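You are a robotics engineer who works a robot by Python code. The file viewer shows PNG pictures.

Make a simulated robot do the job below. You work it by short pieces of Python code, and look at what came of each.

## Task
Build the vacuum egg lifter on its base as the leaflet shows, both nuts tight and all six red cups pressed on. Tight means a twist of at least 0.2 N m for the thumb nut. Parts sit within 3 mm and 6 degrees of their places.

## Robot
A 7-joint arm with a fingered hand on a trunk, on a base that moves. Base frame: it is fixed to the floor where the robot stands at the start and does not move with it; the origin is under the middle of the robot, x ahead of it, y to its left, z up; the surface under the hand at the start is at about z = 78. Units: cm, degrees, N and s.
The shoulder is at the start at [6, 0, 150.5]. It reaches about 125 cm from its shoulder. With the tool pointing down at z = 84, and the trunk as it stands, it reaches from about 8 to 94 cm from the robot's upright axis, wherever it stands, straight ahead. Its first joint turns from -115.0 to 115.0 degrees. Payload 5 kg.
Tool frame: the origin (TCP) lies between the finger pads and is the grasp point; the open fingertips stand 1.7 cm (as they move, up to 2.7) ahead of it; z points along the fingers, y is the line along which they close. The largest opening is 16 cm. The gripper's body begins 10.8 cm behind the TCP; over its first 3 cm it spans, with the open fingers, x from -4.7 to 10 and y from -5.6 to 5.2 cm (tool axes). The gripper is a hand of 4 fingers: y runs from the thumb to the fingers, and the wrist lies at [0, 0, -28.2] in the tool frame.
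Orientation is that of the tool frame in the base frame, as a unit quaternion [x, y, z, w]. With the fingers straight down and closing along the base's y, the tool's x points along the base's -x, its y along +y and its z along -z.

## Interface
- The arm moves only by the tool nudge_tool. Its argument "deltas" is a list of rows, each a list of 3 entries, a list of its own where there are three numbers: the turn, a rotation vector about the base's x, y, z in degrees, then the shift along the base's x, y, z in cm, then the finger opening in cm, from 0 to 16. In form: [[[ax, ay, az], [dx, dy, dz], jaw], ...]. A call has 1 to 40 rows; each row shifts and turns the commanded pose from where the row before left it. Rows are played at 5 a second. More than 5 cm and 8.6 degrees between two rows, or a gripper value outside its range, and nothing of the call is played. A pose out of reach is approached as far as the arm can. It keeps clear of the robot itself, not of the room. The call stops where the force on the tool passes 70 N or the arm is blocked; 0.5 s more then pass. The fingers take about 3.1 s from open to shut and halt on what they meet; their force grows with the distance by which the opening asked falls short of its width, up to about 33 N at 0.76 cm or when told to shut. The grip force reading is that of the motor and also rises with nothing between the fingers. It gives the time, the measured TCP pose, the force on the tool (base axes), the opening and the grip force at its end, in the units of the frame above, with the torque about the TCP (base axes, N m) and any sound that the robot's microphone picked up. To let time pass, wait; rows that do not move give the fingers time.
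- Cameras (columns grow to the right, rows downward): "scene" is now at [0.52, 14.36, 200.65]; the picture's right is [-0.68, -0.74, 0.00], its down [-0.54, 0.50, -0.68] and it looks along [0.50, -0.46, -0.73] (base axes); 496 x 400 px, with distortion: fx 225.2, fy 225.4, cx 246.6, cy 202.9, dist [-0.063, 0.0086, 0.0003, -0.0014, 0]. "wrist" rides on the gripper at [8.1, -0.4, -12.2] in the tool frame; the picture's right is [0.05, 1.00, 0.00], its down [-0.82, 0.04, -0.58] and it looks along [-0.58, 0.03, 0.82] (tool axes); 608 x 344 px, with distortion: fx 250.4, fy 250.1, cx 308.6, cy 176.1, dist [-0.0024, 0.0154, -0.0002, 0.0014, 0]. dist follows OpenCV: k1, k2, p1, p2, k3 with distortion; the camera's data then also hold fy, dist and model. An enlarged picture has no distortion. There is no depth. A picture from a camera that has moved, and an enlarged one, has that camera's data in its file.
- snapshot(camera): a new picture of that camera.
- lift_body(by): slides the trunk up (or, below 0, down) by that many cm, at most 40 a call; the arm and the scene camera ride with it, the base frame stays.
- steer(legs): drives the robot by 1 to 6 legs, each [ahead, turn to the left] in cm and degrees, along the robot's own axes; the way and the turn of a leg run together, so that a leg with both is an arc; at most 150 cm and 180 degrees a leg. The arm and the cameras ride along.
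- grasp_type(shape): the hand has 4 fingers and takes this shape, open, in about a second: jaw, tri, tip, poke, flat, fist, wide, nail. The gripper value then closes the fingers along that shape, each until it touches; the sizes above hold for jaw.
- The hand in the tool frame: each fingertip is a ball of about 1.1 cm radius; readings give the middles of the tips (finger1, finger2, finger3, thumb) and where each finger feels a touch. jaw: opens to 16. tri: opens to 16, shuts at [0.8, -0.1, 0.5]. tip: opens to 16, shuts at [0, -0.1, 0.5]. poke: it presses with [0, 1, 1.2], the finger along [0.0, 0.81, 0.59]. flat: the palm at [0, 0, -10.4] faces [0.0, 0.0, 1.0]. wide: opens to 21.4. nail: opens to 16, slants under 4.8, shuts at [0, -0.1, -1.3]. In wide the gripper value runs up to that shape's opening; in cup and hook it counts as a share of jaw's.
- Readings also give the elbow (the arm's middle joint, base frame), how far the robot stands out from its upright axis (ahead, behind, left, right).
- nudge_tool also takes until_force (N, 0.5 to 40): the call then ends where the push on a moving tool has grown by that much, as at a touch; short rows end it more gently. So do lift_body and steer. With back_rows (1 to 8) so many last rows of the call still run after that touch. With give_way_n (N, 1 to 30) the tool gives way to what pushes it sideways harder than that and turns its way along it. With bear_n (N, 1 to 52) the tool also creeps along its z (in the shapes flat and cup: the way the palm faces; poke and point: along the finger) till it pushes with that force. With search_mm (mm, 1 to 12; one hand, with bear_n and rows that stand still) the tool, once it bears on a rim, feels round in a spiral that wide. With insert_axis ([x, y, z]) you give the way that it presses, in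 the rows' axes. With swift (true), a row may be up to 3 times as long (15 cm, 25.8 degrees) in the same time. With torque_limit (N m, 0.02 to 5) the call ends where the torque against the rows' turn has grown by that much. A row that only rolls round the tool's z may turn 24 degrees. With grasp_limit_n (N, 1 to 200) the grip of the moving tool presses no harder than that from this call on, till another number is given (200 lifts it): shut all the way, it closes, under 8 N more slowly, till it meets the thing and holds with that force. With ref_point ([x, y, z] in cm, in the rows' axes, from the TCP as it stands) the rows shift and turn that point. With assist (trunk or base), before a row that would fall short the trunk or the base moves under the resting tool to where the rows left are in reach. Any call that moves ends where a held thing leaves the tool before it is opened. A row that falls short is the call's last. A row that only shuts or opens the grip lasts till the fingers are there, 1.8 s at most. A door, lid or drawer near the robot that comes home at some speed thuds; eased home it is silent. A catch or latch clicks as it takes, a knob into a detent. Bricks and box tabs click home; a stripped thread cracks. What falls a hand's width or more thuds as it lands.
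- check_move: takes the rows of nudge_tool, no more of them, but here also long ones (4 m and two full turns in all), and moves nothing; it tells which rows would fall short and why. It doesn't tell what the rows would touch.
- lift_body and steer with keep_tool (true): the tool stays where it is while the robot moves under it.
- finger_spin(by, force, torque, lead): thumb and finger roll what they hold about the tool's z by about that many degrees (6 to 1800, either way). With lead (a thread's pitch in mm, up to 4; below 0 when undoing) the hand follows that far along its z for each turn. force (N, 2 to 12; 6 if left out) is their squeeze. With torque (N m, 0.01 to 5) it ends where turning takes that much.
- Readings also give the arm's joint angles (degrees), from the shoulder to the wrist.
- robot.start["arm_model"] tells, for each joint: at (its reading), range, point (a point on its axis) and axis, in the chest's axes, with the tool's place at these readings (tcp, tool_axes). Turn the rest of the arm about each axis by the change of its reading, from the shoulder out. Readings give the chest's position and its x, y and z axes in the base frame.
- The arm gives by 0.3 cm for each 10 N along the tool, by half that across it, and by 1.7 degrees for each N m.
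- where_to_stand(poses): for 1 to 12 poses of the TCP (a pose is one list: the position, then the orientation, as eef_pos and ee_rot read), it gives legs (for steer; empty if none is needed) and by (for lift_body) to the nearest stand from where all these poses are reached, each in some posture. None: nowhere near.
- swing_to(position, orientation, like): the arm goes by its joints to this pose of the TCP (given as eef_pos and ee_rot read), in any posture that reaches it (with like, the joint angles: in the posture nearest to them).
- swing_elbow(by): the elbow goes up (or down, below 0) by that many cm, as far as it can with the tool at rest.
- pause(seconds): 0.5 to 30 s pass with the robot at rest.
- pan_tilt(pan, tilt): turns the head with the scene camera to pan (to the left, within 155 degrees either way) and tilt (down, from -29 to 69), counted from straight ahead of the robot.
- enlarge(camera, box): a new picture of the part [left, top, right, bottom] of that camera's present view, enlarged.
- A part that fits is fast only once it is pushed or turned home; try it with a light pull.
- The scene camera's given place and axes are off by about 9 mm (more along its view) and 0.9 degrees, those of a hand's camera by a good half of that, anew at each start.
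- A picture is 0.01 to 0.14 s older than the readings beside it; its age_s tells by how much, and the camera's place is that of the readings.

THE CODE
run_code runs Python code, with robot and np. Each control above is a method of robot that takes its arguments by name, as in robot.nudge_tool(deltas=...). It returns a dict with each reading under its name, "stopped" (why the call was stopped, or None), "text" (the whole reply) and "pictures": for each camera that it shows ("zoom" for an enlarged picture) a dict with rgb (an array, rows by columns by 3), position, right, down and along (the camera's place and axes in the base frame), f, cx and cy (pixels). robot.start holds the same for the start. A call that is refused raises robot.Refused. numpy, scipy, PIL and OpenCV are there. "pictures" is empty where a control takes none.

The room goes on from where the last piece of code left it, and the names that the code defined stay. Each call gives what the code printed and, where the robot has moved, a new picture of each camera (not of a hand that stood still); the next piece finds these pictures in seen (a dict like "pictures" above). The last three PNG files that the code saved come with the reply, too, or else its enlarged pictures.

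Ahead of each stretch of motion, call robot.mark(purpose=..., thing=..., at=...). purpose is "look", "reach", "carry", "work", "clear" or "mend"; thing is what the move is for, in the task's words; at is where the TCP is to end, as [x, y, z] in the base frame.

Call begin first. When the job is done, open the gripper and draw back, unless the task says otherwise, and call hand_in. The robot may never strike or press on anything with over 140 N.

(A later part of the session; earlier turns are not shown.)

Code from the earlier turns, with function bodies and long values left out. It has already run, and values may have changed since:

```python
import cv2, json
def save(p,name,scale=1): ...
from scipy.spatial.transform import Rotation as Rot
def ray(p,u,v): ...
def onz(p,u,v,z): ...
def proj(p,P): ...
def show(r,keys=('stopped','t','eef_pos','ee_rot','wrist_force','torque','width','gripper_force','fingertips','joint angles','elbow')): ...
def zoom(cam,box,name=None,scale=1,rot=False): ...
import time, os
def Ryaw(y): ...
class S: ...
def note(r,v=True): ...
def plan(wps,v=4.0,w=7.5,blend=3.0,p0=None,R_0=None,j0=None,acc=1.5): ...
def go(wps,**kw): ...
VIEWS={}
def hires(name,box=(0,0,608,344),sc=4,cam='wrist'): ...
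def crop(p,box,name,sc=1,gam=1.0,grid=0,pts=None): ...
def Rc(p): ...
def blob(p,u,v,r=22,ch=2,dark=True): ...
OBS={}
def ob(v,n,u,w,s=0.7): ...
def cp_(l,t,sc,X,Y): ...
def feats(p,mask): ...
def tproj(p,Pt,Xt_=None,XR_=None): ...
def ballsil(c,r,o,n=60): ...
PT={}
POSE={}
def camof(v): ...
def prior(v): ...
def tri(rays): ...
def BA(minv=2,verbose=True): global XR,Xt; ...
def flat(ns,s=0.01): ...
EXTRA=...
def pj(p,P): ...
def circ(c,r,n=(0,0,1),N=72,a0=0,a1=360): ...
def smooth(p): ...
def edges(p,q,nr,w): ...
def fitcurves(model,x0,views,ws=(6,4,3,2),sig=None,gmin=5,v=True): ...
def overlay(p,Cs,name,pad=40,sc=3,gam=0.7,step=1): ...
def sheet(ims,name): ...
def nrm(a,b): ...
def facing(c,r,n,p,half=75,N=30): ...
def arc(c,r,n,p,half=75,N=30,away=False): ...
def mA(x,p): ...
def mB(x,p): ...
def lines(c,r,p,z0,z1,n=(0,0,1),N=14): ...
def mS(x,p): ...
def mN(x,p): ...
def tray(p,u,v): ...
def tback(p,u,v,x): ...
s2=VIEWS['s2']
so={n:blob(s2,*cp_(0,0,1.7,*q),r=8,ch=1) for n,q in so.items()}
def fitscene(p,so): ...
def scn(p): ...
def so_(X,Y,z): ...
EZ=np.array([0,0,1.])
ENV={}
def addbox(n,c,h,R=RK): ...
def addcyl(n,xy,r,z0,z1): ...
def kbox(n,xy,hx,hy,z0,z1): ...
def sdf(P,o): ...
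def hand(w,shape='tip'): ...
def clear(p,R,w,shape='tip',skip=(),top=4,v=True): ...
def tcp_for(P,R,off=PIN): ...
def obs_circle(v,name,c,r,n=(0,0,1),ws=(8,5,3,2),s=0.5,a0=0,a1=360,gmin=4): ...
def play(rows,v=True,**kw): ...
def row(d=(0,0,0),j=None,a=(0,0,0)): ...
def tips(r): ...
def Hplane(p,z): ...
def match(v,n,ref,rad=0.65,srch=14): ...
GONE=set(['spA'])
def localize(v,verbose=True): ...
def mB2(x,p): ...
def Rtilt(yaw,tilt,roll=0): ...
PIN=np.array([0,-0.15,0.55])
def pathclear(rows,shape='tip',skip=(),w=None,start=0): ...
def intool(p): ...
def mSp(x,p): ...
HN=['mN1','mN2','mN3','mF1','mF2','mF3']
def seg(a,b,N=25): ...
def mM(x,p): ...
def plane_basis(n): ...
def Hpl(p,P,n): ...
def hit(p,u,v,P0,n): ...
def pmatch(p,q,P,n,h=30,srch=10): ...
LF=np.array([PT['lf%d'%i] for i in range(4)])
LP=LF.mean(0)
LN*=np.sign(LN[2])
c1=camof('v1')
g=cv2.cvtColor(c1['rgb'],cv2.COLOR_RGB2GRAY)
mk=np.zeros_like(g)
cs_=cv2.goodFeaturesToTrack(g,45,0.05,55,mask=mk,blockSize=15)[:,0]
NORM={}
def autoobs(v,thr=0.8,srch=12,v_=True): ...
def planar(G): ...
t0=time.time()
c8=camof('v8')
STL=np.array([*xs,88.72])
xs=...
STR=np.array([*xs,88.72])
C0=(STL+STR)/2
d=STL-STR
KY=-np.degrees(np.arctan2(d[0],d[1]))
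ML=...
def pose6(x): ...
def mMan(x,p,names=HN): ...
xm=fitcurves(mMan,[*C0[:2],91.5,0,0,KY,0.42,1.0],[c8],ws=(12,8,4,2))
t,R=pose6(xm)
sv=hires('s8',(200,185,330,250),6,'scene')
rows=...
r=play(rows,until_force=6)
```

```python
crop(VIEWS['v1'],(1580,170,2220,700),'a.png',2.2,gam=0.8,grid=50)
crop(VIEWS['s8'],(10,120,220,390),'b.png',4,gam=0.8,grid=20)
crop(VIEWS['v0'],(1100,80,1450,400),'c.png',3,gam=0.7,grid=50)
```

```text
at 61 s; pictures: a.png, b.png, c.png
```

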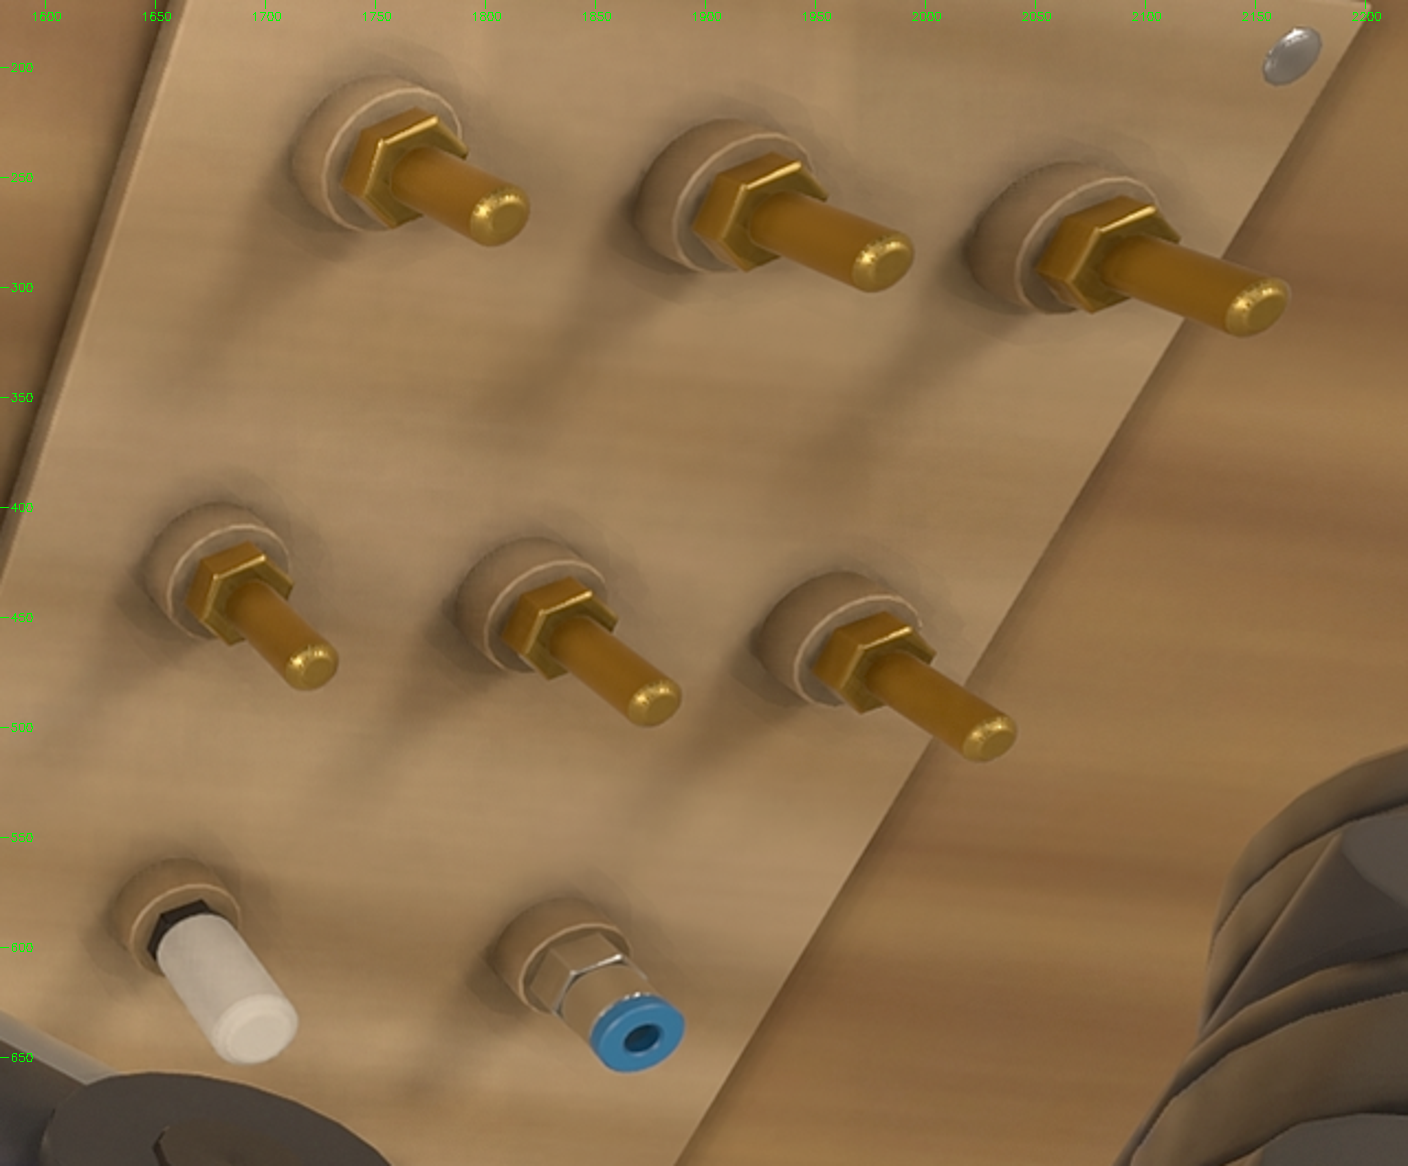

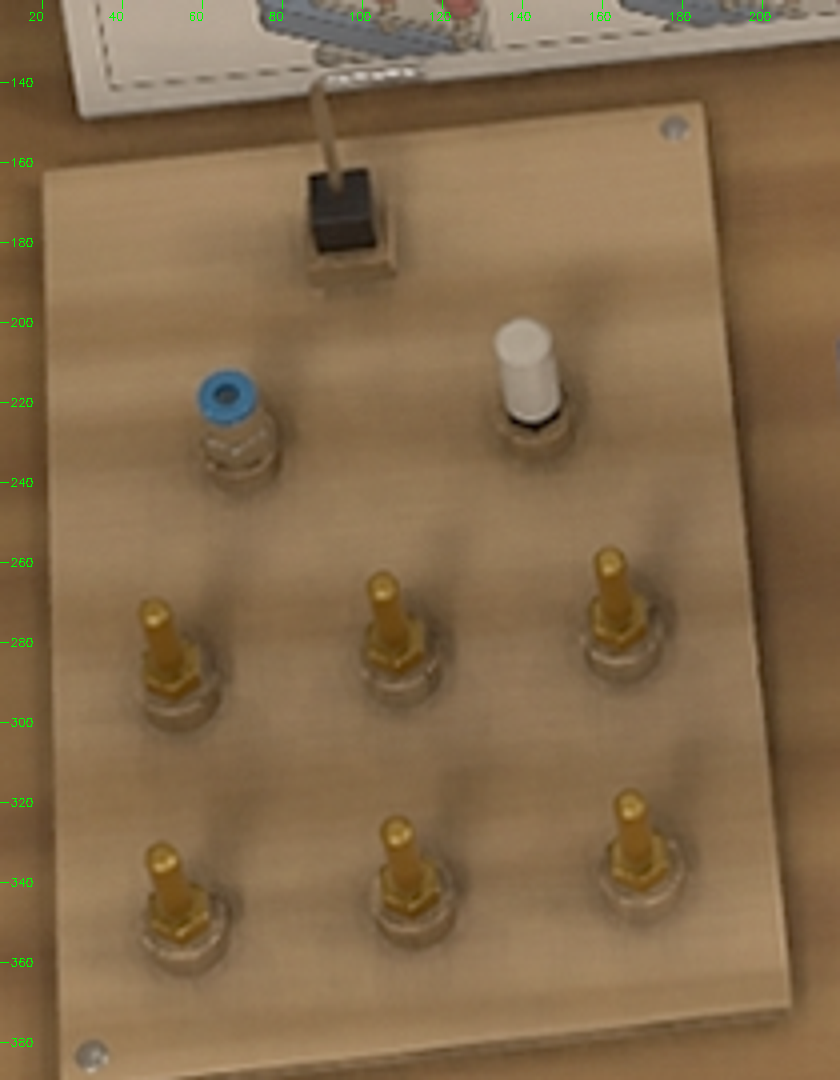

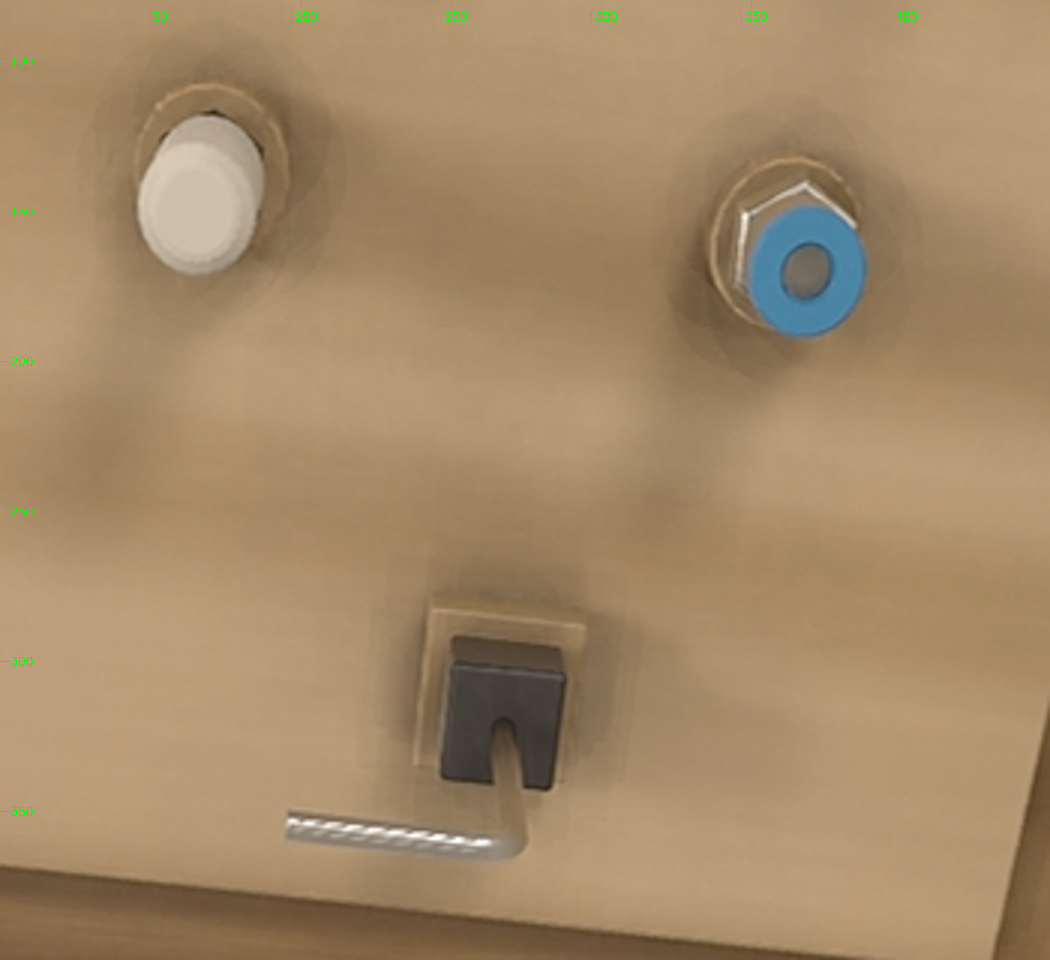

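```python
c1=camof('v1'); c0=camof('v0'); cs=fitscene(s2,so); SC={k:cs[k].copy() for k in ('position','right','down','along')}; c8s=scn(VIEWS['s8'])
a1=dict(sN1=(504,213),sN2=(887,259),sN3=(1261,306),sF1=(314,665),sF2=(656,703),sF3=(993,738),sil=(256,1033),fit=(643,1037))
a8=dict(sN1=(630,803),sN2=(397,830),sN3=(161,857),sF1=(610,560),sF2=(382,586),sF3=(155,612),sil=(523,341),fit=(226,394))
LP_={}
for n in a1:
    ob('v1',n,*cp_(1580,170,2.2,*a1[n]))
    LP_[n]=tri([(c1['position'],ray(c1,*cp_(1580,170,2.2,*a1[n]))),(c8s['position'],ray(c8s,*cp_(10,120,4,*a8[n])))]); print(n,LP_[n])
for n,q in dict(sil=(197,212),fit=(808,271)).items():
    ob('v0',n,*cp_(1100,80,3,*q)); LP_[n]=tri([(camof(v)['position'],ray(camof(v),*OBS[(v,n)][:2])) for v in ('v0','v1')]); print(n,LP_[n])
for n,(a,b) in dict(hookTop=((503,728),(338,193)),hookEnd=((288,826),(423,73)),hookBend=((513,850),(316,80))).items():
    LP_[n]=tri([(c0['position'],ray(c0,*cp_(1100,80,3,*a))),(c8s['position'],ray(c8s,*cp_(10,120,4,*b)))]); print(n,LP_[n])
SN=['sN1','sN2','sN3','sF1','sF2','sF3']
def mH(x,p,c):  # holder + stem in one view, board top at 78.8
    return [arc([x[0],x[1],78.8],x[2],EZ,p,70),arc([x[0],x[1],x[3]],x[2]-0.03,EZ,p,100)]+lines([x[0],x[1],x[4]],x[5],p,-1.7,-0.4)+[arc([x[0],x[1],x[4]-0.15],x[5],EZ,p,70,away=True)]
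ims=[]
for n in SN:
    x=fitcurves(lambda x,p:mH(x,p,0),[*LP_[n][:2],1.02,79.7,LP_[n][2],0.4],[c1],ws=(6,4,3,2),gmin=3)
    ims.append(overlay(c1,mH(x,c1,0),None,sc=2.2,pad=10,step=2))
sheet(ims[:3],'a.png')
```

```text
[-0.91  0.45 -0.06 -0.65  0.16  0.06] 0.6842590042630832
sN1 [ 62.58 -11.03  83.53]
sN2 [62.87 -5.57 83.53]
sN3 [63.19 -0.08 83.5 ]
sF1 [ 69.06 -11.4   83.49]
sF2 [69.38 -5.9  83.45]
sF3 [69.63 -0.47 83.52]
sil [ 75.64 -10.07  83.33]
fit [76.02 -2.61 82.3 ]
sil [ 75.67 -10.06  83.33]
fit [76.03 -2.58 82.26]
hookTop [81.86 -5.92 81.57]
hookEnd [81.86 -8.64 86.5 ]
hookBend [81.91 -5.95 86.82]
fit [62.615, -11.017, 1.02, 80.069, 83.547, 0.375] med 0.11
fit [62.893, -5.596, 0.956, 79.878, 83.64, 0.382] med 0.14
fit [63.208, -0.122, 0.97, 79.924, 83.648, 0.365] med 0.23
fit [69.067, -11.438, 0.959, 80.064, 83.66, 0.375] med 0.18
fit [69.376, -5.94, 0.971, 79.87, 83.631, 0.379] med 0.13
fit [69.691, -0.429, 0.978, 79.855, 83.588, 0.378] med 0.2
at 61 s; pictures: a.png
```

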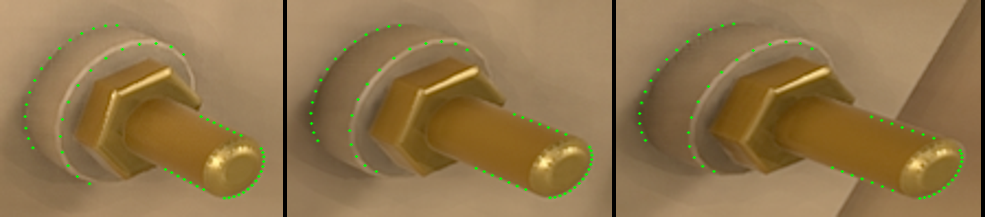

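```python
RK=Rot.from_euler('z',KY,degrees=True); EX=RK.apply([1,0,0]); EY=RK.apply([0,1,0])
ZM=85.45
def K(x,y,z=0): return C0+x*EX+y*EY+z*EZ
kbox('mani',C0,3.0,13.8,83.65,ZM); addcyl('bossL',STL,1,85,86.25); addcyl('bossR',STR,1,85,86.25)
for n in SN: addcyl(n,LP_[n],0.38,79,83.55); addcyl(n+'h',LP_[n],1.0,78.8,79.9); addcyl(n+'x',LP_[n],0.82,79.9,80.7)
addcyl('sil',LP_['sil'],0.75,78.8,83.35); addcyl('fit',LP_['fit'],0.85,78.8,82.3); addcyl('hookb',LP_['hookTop'],1.1,78.8,81.6); addcyl('hookw',LP_['hookTop'],0.22,81,86.9); kbox('hooka',(81.87,-7.3),0.22,1.5,86.3,86.9)
_hand=hand
def hand(w,shape='tip'):
    if shape!='hold': return _hand(w,shape)
    d=_hand(w,'tip')
    for n,x in (('f1h',3),('f3h',-3)):
        pts=np.array([(x,9.5,0.4,1.15),(x,8.7,-2.2,1.3),(x,7.0,-5.8,1.45),(x,3.8,-11,1.6)]); d[n]=np.vstack([np.linspace(pts[i],pts[i+1],6) for i in range(3)])
    return d
YAWS=[-183,-150,-135,-120,-108,-93,-80,-65,-50,-35,-20,-3]
print('   ',YAWS)
env0=dict(ENV)
order=[('sF1','mN3'),('sN1','mF3'),('sF2','mN2'),('sN2','mF2'),('sF3','mN1'),('sN3','mF1')]
for s_,h_ in order:
    a=[clear(tcp_for([*LP_[s_][:2],82.5],Ryaw(y),PIN),Ryaw(y),2.0,'hold',skip=(s_,s_+'h',s_+'x'),v=False)[0] for y in YAWS]
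    print(s_,[(c[0],c[2]) for c in a])
    del ENV[s_],ENV[s_+'x']
    P=K(*ML[h_][:2],88.05)
    a=[clear(tcp_for(P,Ryaw(y),PIN),Ryaw(y),2.0,'hold',skip=('mani',),v=False)[0] for y in YAWS]
    print(h_,[(c[0],c[2]) for c in a]); addcyl('S'+h_,P,0.38,85,89.1)
ENV.clear(); ENV.update(env0)
```

```text
[-183, -150, -135, -120, -108, -93, -80, -65, -50, -35, -20, -3]
sF1 [(-1.99, 'mani'), (-0.54, 'mani'), (1.46, 'mani'), (2.34, 'sN1'), (1.46, 'sil'), (0.08, 'hooka'), (-0.25, 'hookw'), (0.13, 'fit'), (-0.37, 'fit'), (0.85, 'fit'), (-0.69, 'sF3'), (0.33, 'sF2')]
mN3 [(0.73, 'stR'), (-0.28, 'stR'), (0.15, 'stR'), (0.9, 'stR'), (1.55, 'stR'), (2.25, 'bossR'), (2.69, 'bossR'), (3.16, 'bossR'), (2.72, 'bossR'), (1.29, 'stL'), (0.7, 'stL'), (0.54, 'stL')]
sN1 [(-1.99, 'mani'), (-1.85, 'mani'), (-1.99, 'mani'), (-1.99, 'mani'), (-0.48, 'mani'), (0.16, 'sil'), (0.33, 'sF2'), (-0.0, 'sF2'), (-0.21, 'sF3'), (-0.3, 'sF2'), (-0.66, 'sN3'), (0.31, 'sN2')]
mF3 [(0.78, 'stR'), (2.0, 'SmN3'), (1.3, 'SmN3'), (0.64, 'SmN3'), (0.22, 'SmN3'), (-0.0, 'SmN3'), (0.17, 'SmN3'), (0.69, 'SmN3'), (0.37, 'stR'), (0.13, 'stR'), (0.3, 'stR'), (0.57, 'stL')]
sF2 [(-1.85, 'mani'), (0.66, 'sil'), (0.52, 'sil'), (-0.07, 'hooka'), (-0.54, 'hookw'), (0.24, 'hooka'), (-0.52, 'hookw'), (0.84, 'hookw'), (0.77, 'fit'), (1.14, 'fit'), (0.71, 'sF3'), (0.28, 'sF3')]
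mN2 [(-0.48, 'stR'), (-0.63, 'stR'), (1.23, 'stR'), (1.49, 'SmF3'), (2.11, 'SmF3'), (3.49, 'SmF3'), (3.37, 'SmN3'), (2.72, 'SmN3'), (1.02, 'stL'), (-0.71, 'stL'), (0.75, 'SmN3'), (-0.54, 'stL')]
sN2 [(-1.85, 'mani'), (-1.74, 'mani'), (-0.2, 'mani'), (-0.03, 'sil'), (1.28, 'sil'), (-0.03, 'sil'), (0.36, 'sF3'), (0.04, 'sF3'), (1.12, 'sF3'), (-0.25, 'sF3'), (0.73, 'sN3'), (0.33, 'sN3')]
mF2 [(-0.53, 'stR'), (1.26, 'SmF3'), (1.3, 'SmN2'), (0.64, 'SmN2'), (0.22, 'SmN2'), (-0.0, 'SmN2'), (0.17, 'SmN2'), (0.69, 'SmN2'), (1.36, 'SmN2'), (1.31, 'SmF3'), (0.72, 'stL'), (-0.53, 'stL')]
sF3 [(1.6, 'sil'), (1.16, 'sil'), (-0.41, 'sil'), (0.41, 'sil'), (0.48, 'hookw'), (0.48, 'hookw'), (1.66, 'fit'), (2.37, 'sN3'), (2.6, 'lboard'), (2.6, 'lboard'), (2.54, 'sF2h'), (2.44, 'sF2h')]
mN1 [(-0.11, 'SmF3'), (0.13, 'SmF3'), (0.02, 'SmF3'), (1.49, 'SmF2'), (2.11, 'SmF2'), (2.24, 'bossL'), (1.67, 'stL'), (0.87, 'stL'), (0.13, 'stL'), (-0.26, 'stL'), (-0.02, 'stL'), (0.49, 'SmN2')]
sN3 [(2.35, 'sN2h'), (1.67, 'sF2h'), (1.94, 'sil'), (1.03, 'fit'), (1.1, 'fit'), (1.04, 'fit'), (1.1, 'fit'), (2.6, 'lboard'), (2.6, 'lboard'), (2.6, 'lboard'), (2.58, 'sN2h'), (2.49, 'sN2h')]
mF1 [(-0.06, 'SmN3'), (0.17, 'stL'), (0.44, 'stL'), (0.64, 'SmN1'), (0.22, 'SmN1'), (-0.0, 'SmN1'), (0.17, 'SmN1'), (0.69, 'SmN1'), (1.36, 'SmN1'), (1.31, 'SmF2'), (0.75, 'SmF2'), (0.49, 'SmF2')]
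at 61 s; pictures: none, as the robot has not moved
```

```python
robot.mark(purpose='clear',thing='blue bar',at=S.cp.tolist())
r=robot.grasp_type(shape='tip'); S.jaw=16.0; note(r); print(r['fingertips'])
S.cp=np.array([66.5,-31.07,85.72])
R1=Ryaw(-120+KY+3); g1=tcp_for([*LP_['sF1'][:2],82.5],R1,PIN)
robot.mark(purpose='reach',thing='brass stem',at=g1.tolist())
rows=plan([(S.cp+[0,1,7.5],None,12),(g1+[0,-2,10.5],R1,4),(g1+[0,0,6],None,2.4),(g1+[0,0,3.2],None,2.4)],v=3)
if pathclear(rows,'tip',skip=('sF1',))>0.5:
    r=play(rows); print(r['fingertips'],r['joint angles'])
    p=hires('v9'); autoobs('v9'); c9=localize('v9')
    crop(p,(0,0,2432,1376),'a.png',0.6,grid=100,pts=pj(c9,np.vstack([PT[n] for n in PT if n not in GONE]+list(LP_.values()))))
    crop(p,(1050,400,1400,750),'b.png',3,gam=0.7,grid=50,pts=pj(c9,LP_['sF1']))
```

```text
t 61.6 stop None p [ 66.57 -31.03  85.86] cmd [ 66.44 -31.07  85.81] rot err [0.   0.16 0.02] F [-0.6, 0.1, 0.4] T [-0.01, -0.01, 0.01] w 16.0 g 0.1
[[2.96, 12.01, -1.11], [-0.06, 8.88, 0.73], [-3.05, 12.18, -1.33], [0.0, -9.04, 0.6]]
path clearance [(3.61, 12, ('th', 'sN1')), (3.72, 12, ('f2', 'mani')), (3.89, 12, ('th', 'sF2')), (3.94, 12, ('f2', 'sil')), (4.14, 12, ('th', 'sF1x'))]
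t 64.7 stop None p [ 69.22 -11.31  86.4 ] cmd [ 69.19 -11.48  86.25] rot err [ 0.01 -0.26 -0.09] F [-0.1, 0.1, 0.6] T [0.01, 0.0, -0.03] w 2.71 g 0.1
    ["joints allow a turn about the tool's z of: [180.0, -280.0]"]
[[2.99, 11.88, -0.97], [0.03, 1.68, 0.4], [-2.99, 12.3, -1.3], [0.03, -2.84, 0.25]] [-20.4, 75.1, -1.9, 96.2, 11.4, 8.9, 38.7]
v9 matched ['L18', 'L28', 'riv0']
v9 pose [ 69.22 -11.32  86.32] d [-0.01  0.08 -0.01 -0.1   0.12  0.13] n 3 rms 0.46 []
at 65 s; pictures: scene, wrist, a.png, b.png
```

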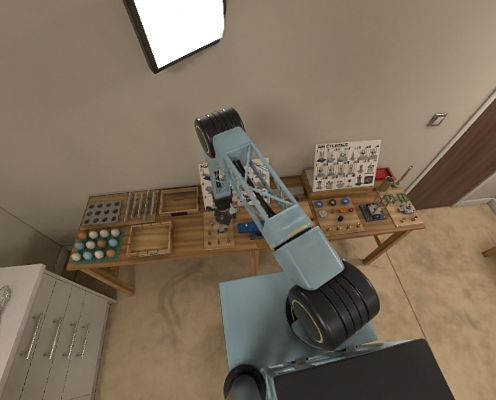

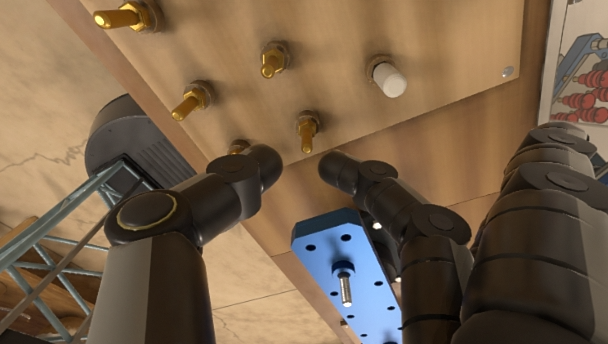

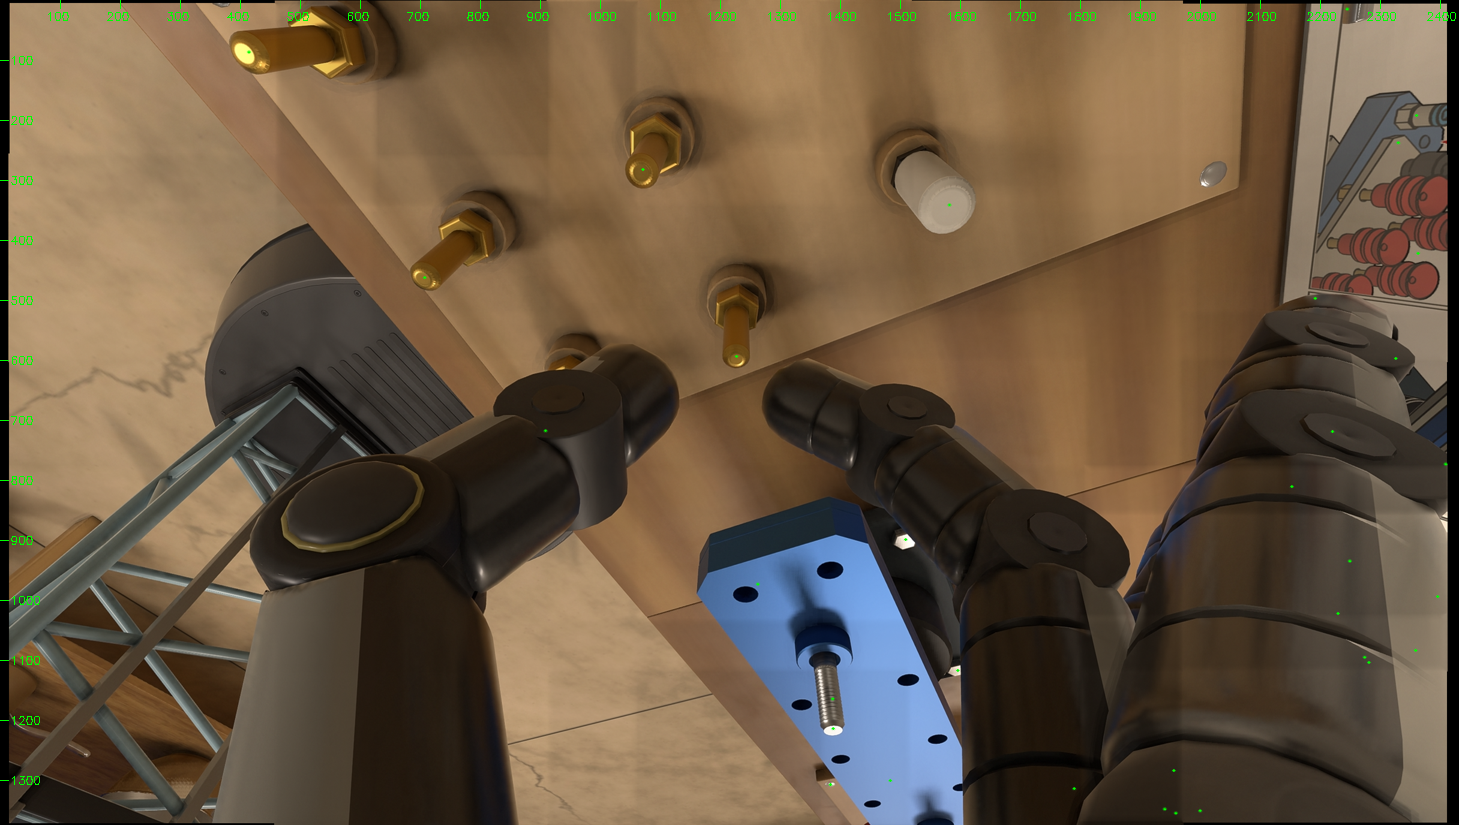

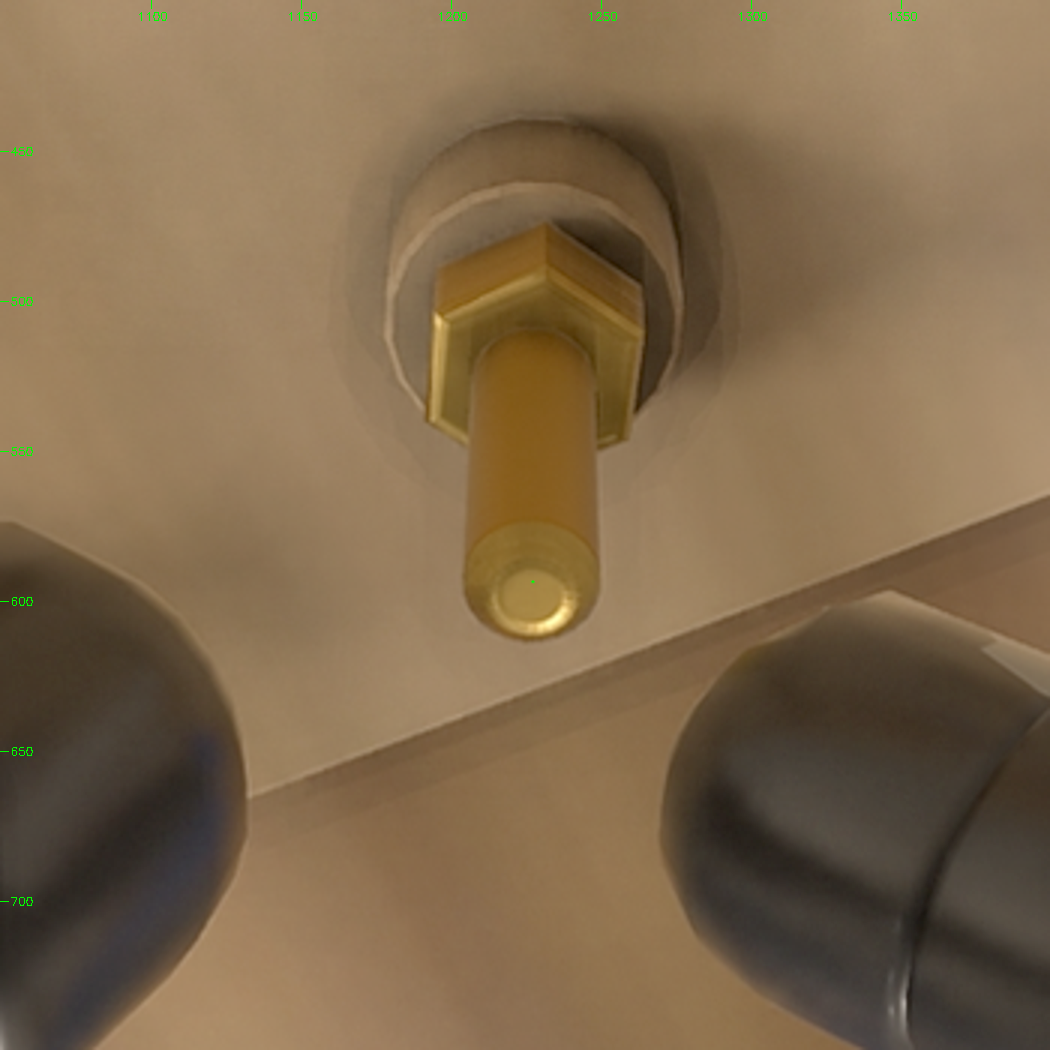

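```python
def hexa(c,r,ang,n=EZ,N=8):
    V=circ(c,r,n,6,ang,ang+360); return V
def sides(V,idx,N=8,m=0.15): return [seg(V[i]*(1-m)+V[(i+1)%len(V)]*m,V[i]*m+V[(i+1)%len(V)]*(1-m),N) for i in idx]
def front(V,c,p,away=False):
    out=[]
    for i in range(len(V)):
        m=(V[i]+V[(i+1)%len(V)])/2; o=(m-c)/np.linalg.norm(m-c); d=p['position']-m; k=o@d/np.linalg.norm(d)
        if (k>0.12 and not away) or (away and k<-0.12): out.append(i)
    return out
ob('v9','sF1',*cp_(1050,400,3,531,596))
c9=camof('v9')
for n,q in dict(sF2=(642,171),sN2=(424,279),sN3=(244,53),sil=(949,207)).items(): ob('v9',n,*cp_(0,0,.6,*q),1.2)
ob('v9','stL',*cp_(0,0,.6,833,730),1.2); ob('v9','boltFL',*cp_(0,0,.6,904,541),1.2)
ob('v9','rivL',*cp_(0,0,.6,1213,174),1); ob('v0','rivL',*cp_(0,0,.95,1009,329),1)
for n in ('mN0','mF0','mN1','mF1','mN2','mF2'):
    q=pj(c9,K(*ML[n][:2],ZM))[0]; b=blob(c9,*q,r=30,ch=1); ob('v9','h'+n[1:],*b,0.5); print(n,q-b)
EXTRA.append(flat(SN,0.02))
names=BA(); c9=camof('v9'); c1=camof('v1')
for n in SN+['sil','fit','rivL','stL']: print(n,PT.get(n))
crop(c9,(1150,820,1650,1376),'a.png',2,gam=0.7,pts=pj(c9,np.vstack([circ(K(*ML[n][:2],ZM),0.414,N=20) for n in ML])))
```

```text
mN0 [ 0.96 -1.87]
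mF0 [ 0.74 -1.74]
mN1 [ 0.35 -1.92]
mF1 [-0.04 -1.85]
mN2 [-0.08 -2.06]
mF2 [-0.39 -2.02]
Xt [  8.36  -0.49 -12.23] +- [0.04 0.04 0.09] dR [-0.52  0.25 -0.2 ] +- [0.04 0.05 0.07] cost 48.09328758922607
v0 [ 0.03 -0.02 -0.04 -0.01 -0.02 -0.02] rms 0.23 []
v1 [-0.04 -0.05  0.01  0.   -0.05  0.02] rms 0.45 [('cupF1', np.float64(1.9))]
v2 [ 0.05  0.04  0.02 -0.03  0.03  0.  ] rms 0.58 []
v3 [-0.   -0.01  0.   -0.01  0.05 -0.04] rms 0.46 []
v4 [-0.01  0.02  0.04 -0.01  0.    0.05] rms 0.4 []
v5 [ 0.01  0.    0.    0.02 -0.01 -0.  ] rms 0.6 []
v6 [ 0.03  0.    0.01  0.   -0.05 -0.03] rms 0.31 []
v7 [-0.03 -0.07 -0.01  0.07 -0.04 -0.05] rms 0.16 []
v8 [-0.01  0.03 -0.   -0.02  0.04 -0.02] rms 0.22 []
v9 [ 0.    0.05 -0.04 -0.08  0.03  0.1 ] rms 0.88 [('boltFL', np.float64(1.9))]
sN1 None
sN2 [62.85 -5.61 83.52]
sN3 [63.16 -0.1  83.53]
sF1 [ 69.04 -11.46  83.53]
sF2 [69.38 -5.95 83.51]
sF3 None
sil [ 75.65 -10.1   83.4 ]
fit [76.03 -2.61 82.3 ]
rivL [ 84.09 -14.76  78.84]
stL [ 66.98 -22.32  88.72]
at 65 s; pictures: a.png
```

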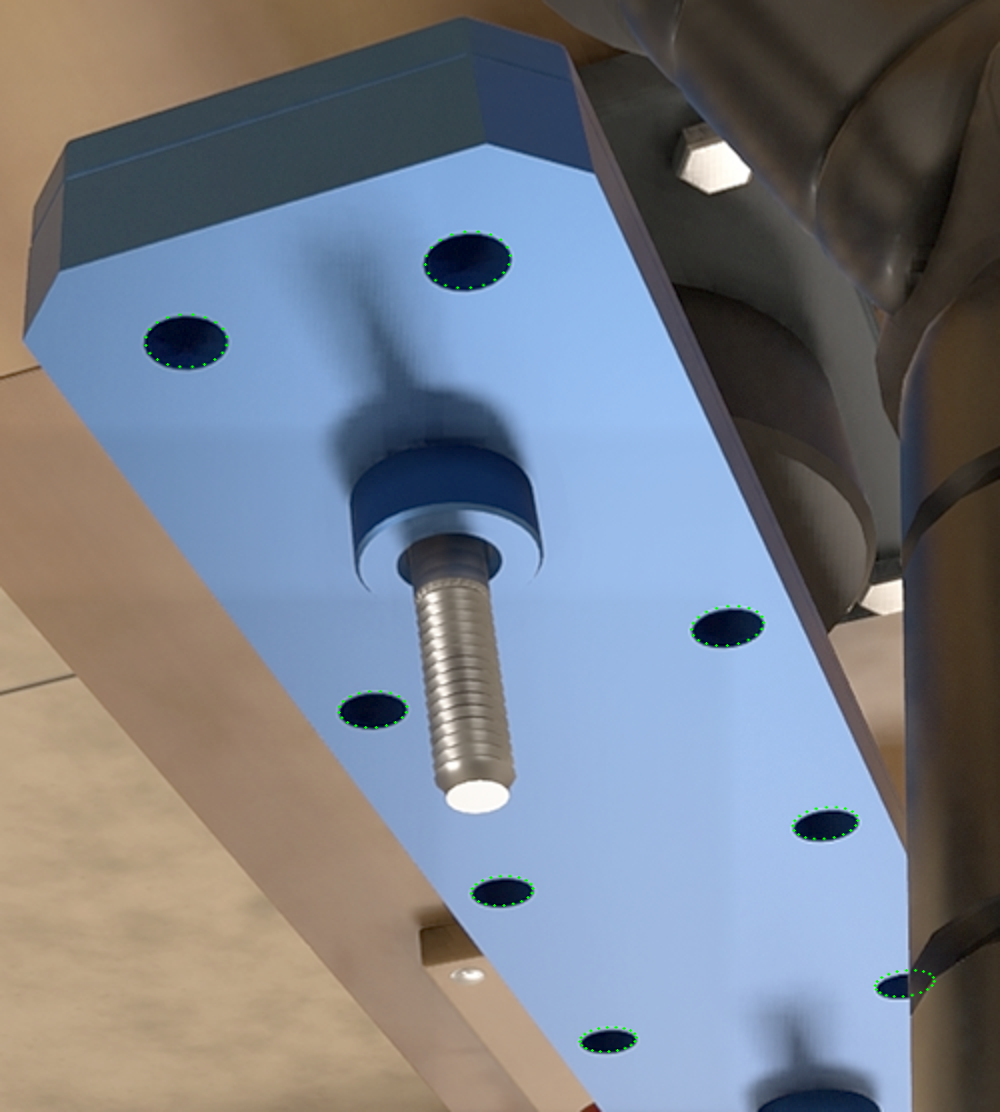

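```python
def stemcurves(c,n,ang,p,G,top=True,zs=(-2.7,-0.45)):
    # c: top centre, G: shaft r, hex r, hex top depth, hex bottom depth
    out=lines(c,G[0],p,zs[0],zs[1],n)
    if top: out+=[arc(c-n*0.3,G[0],n,p,60),circ(c,G[4],n,24)]
    Vb=hexa(c-n*G[3],G[1],ang,n); Vt=hexa(c-n*G[2],G[1],ang,n)
    V0=hexa(c-n*G[3],1,ang0[0],n); idx=front(V0,c-n*G[3],p) if IDX.get(p['name']) is None else IDX[p['name']]; IDX[p['name']]=idx
    return out+sides(Vb,idx)+sides(Vt,idx)
ang0=[KY]; IDX={}
f=lambda x,p: stemcurves(np.array(x[:3]),EZ,x[3],p,x[4:9])+[arc([x[0],x[1],x[9]],x[10],EZ,p,100),arc([x[0],x[1],78.8],x[10],EZ,p,60)]
xst=fitcurves(f,[*PT['sF1'],KY,0.38,0.8,2.85,3.6,0.2,79.85,1.0],[c1,c9],ws=(5,4,3,2),gmin=3)
sheet([overlay(p,f(xst,p),None,sc=4.5,pad=15) for p in (c1,c9)],'a.png')
print(POSE['v9'][0],(POSE['v9'][1]*R1.inv()).as_rotvec(degrees=True))
```

```text
fit [69.068, -11.424, 83.757, -2.257, 0.387, 0.828, 2.83, 3.549, 0.235, 79.892, 0.957] med 0.38
[ 69.23 -11.35  86.29] [-0.07 -0.15  0.05]
at 65 s; pictures: a.png
```

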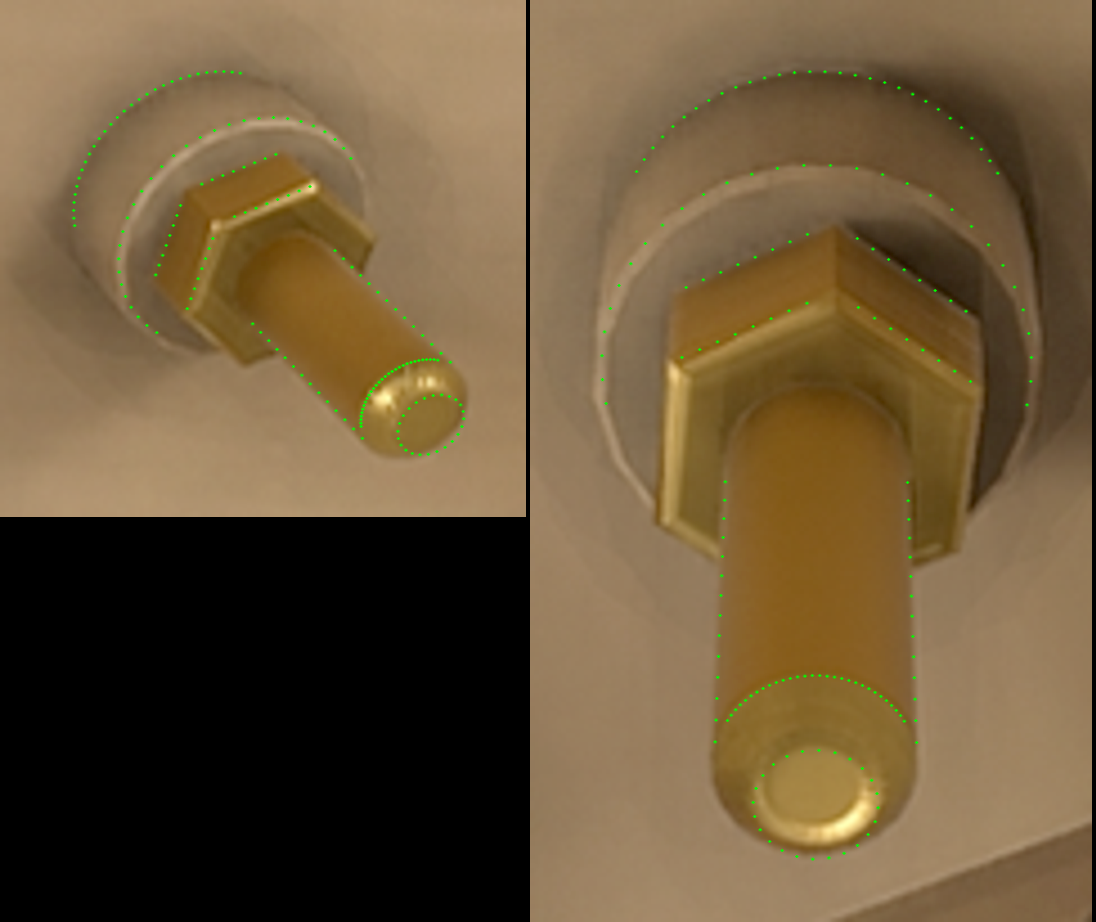

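```python
PIN=np.array([0,-0.05,0.55])
def f(x,p):
    c=np.array(x[:3]); o=stemcurves(c,EZ,x[3],p,[x[4],x[5],x[6],x[7],0.2],top=False)
    return o+[arc(c-EZ*x[8],x[4],EZ,p,60),circ(c,x[9],EZ,24)]
xst=fitcurves(f,[69.06,-11.44,83.55,KY,0.385,0.828,2.63,3.35,0.17,0.17],[c1,c9],ws=(2,2,1.5),gmin=3)
S.cp=POSE['v9'][0].copy(); g1=tcp_for([*xst[:2],82.6],R1,PIN)
rows=plan([(np.r_[g1[:2],85],None,2.2),(g1,None,2.0)],v=1.2,acc=0.6)
r=play(rows,until_force=3); tips(r)
p=hires('g3',(250,100,370,200),6)
ct=intool(p); POSE['g3']=prior('g3'); c=camof('g3')
crop(p,(0,0,720,600),'a.png',1.6,gam=0.6,pts=np.vstack([pj(ct,seg([0,-0.05,-0.5],[0,-0.05,3.0],8)),pj(ct,seg([0,-1,0.55],[0,1,0.55],15))]))
```

```text
fit [69.076, -11.416, 83.637, -2.048, 0.39, 0.747, 2.883, 3.595, 0.14, 0.174] med 0.36
t 66.5 stop None p [ 69.03 -11.56  83.15] cmd [ 69.12 -11.44  83.15] rot err [ 0.06 -0.1  -0.09] F [0.7, 0.8, -0.3] T [-0.04, -0.03, 0.0] w 2.04 g 0.0
    ["joints allow a turn about the tool's z of: [180.0, -280.0]"]
tips [-0.08, 2.1, 0.77] [0.11, -2.33, 0.47] touch None
at 66 s; pictures: scene, wrist, a.png
```

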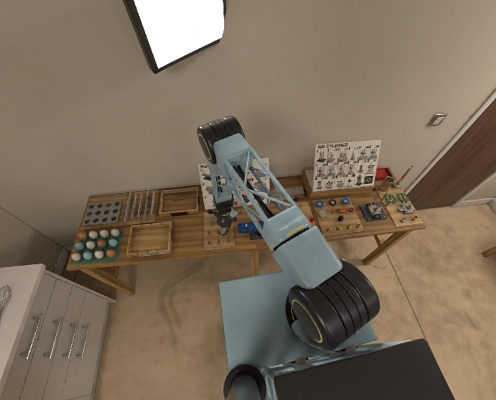

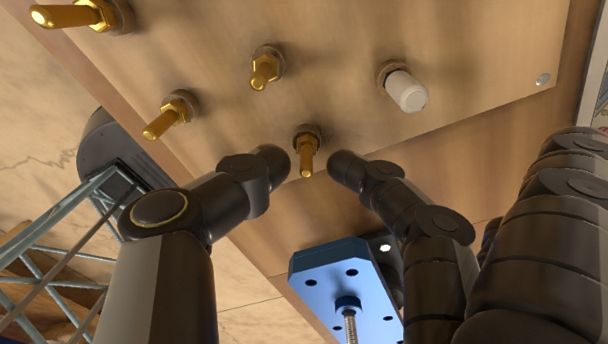

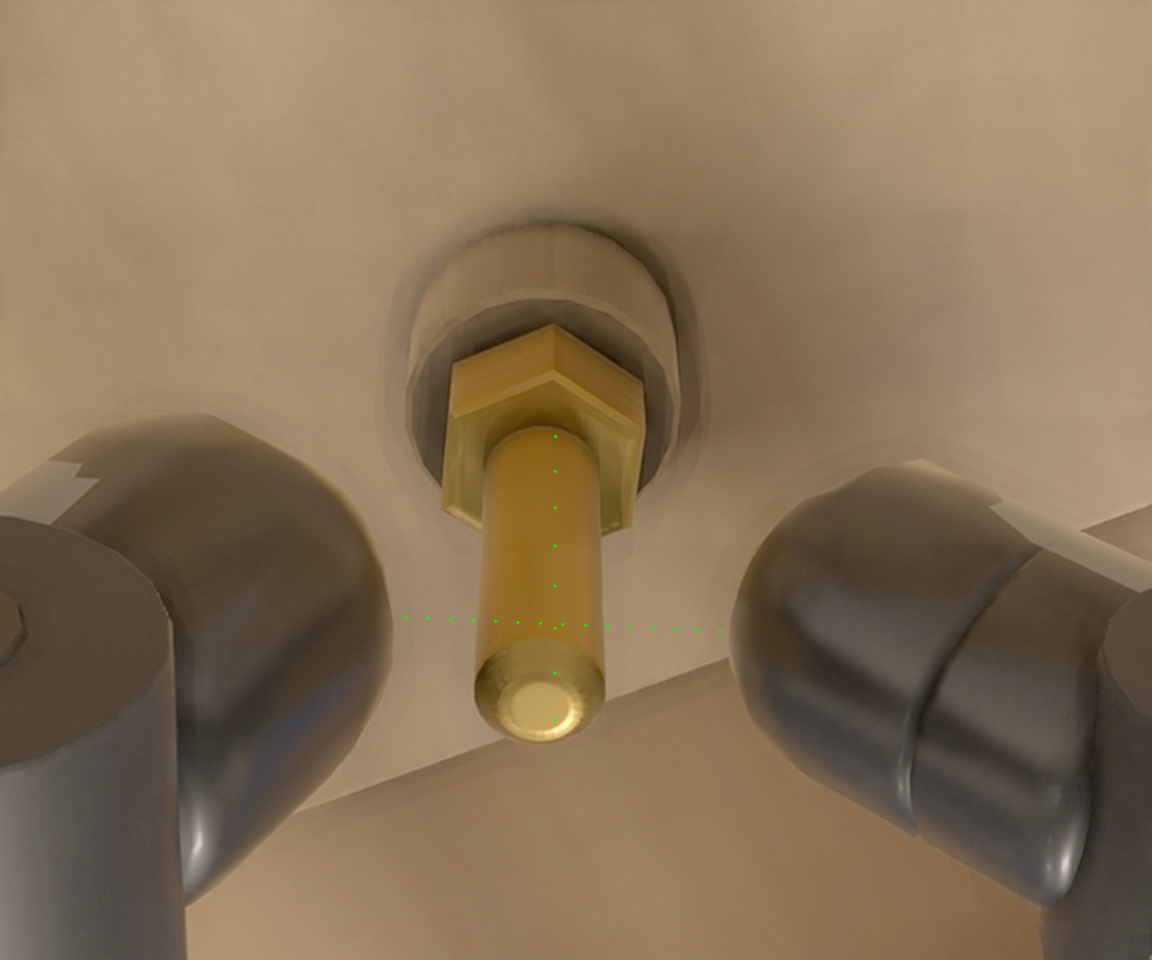

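```python
r=play([row(R1.apply([0.02,-0.1,0]),j=1.4),row(j=0)],grasp_limit_n=8); tips(r); print(r['fingertips'])
p=hires('g4',(250,100,370,200),6); ct=intool(p)
crop(p,(0,0,720,600),'a.png',1.6,gam=0.6,pts=np.vstack([pj(ct,seg([0,-0.05,-0.5],[0,-0.05,3.0],8)),pj(ct,seg([0,-1,0.55],[0,1,0.55],15))]))
```

```text
t 68.2 stop None p [ 69.03 -11.42  83.1 ] cmd [ 69.04 -11.37  83.15] rot err [ 0.01 -0.26 -0.09] F [0.8, 0.0, 0.3] T [-0.03, -0.02, 0.0] w 0.58 g 8.3
    ['touch: [-, [0.12, 0.34, 0.58], -, [0.04, -0.58, 0.4]]', "joints allow a turn about the tool's z of: [180.0, -280.0]"]
tips [-0.02, 1.11, 0.56] [0.04, -1.52, 0.4] touch [None, [0.12, 0.34, 0.58], None, [0.04, -0.58, 0.4]]
[[3.06, 11.25, -0.51], [-0.02, 1.11, 0.56], [-3.04, 11.18, -0.36], [0.04, -1.52, 0.4]]
at 68 s; pictures: scene, wrist, a.png
```

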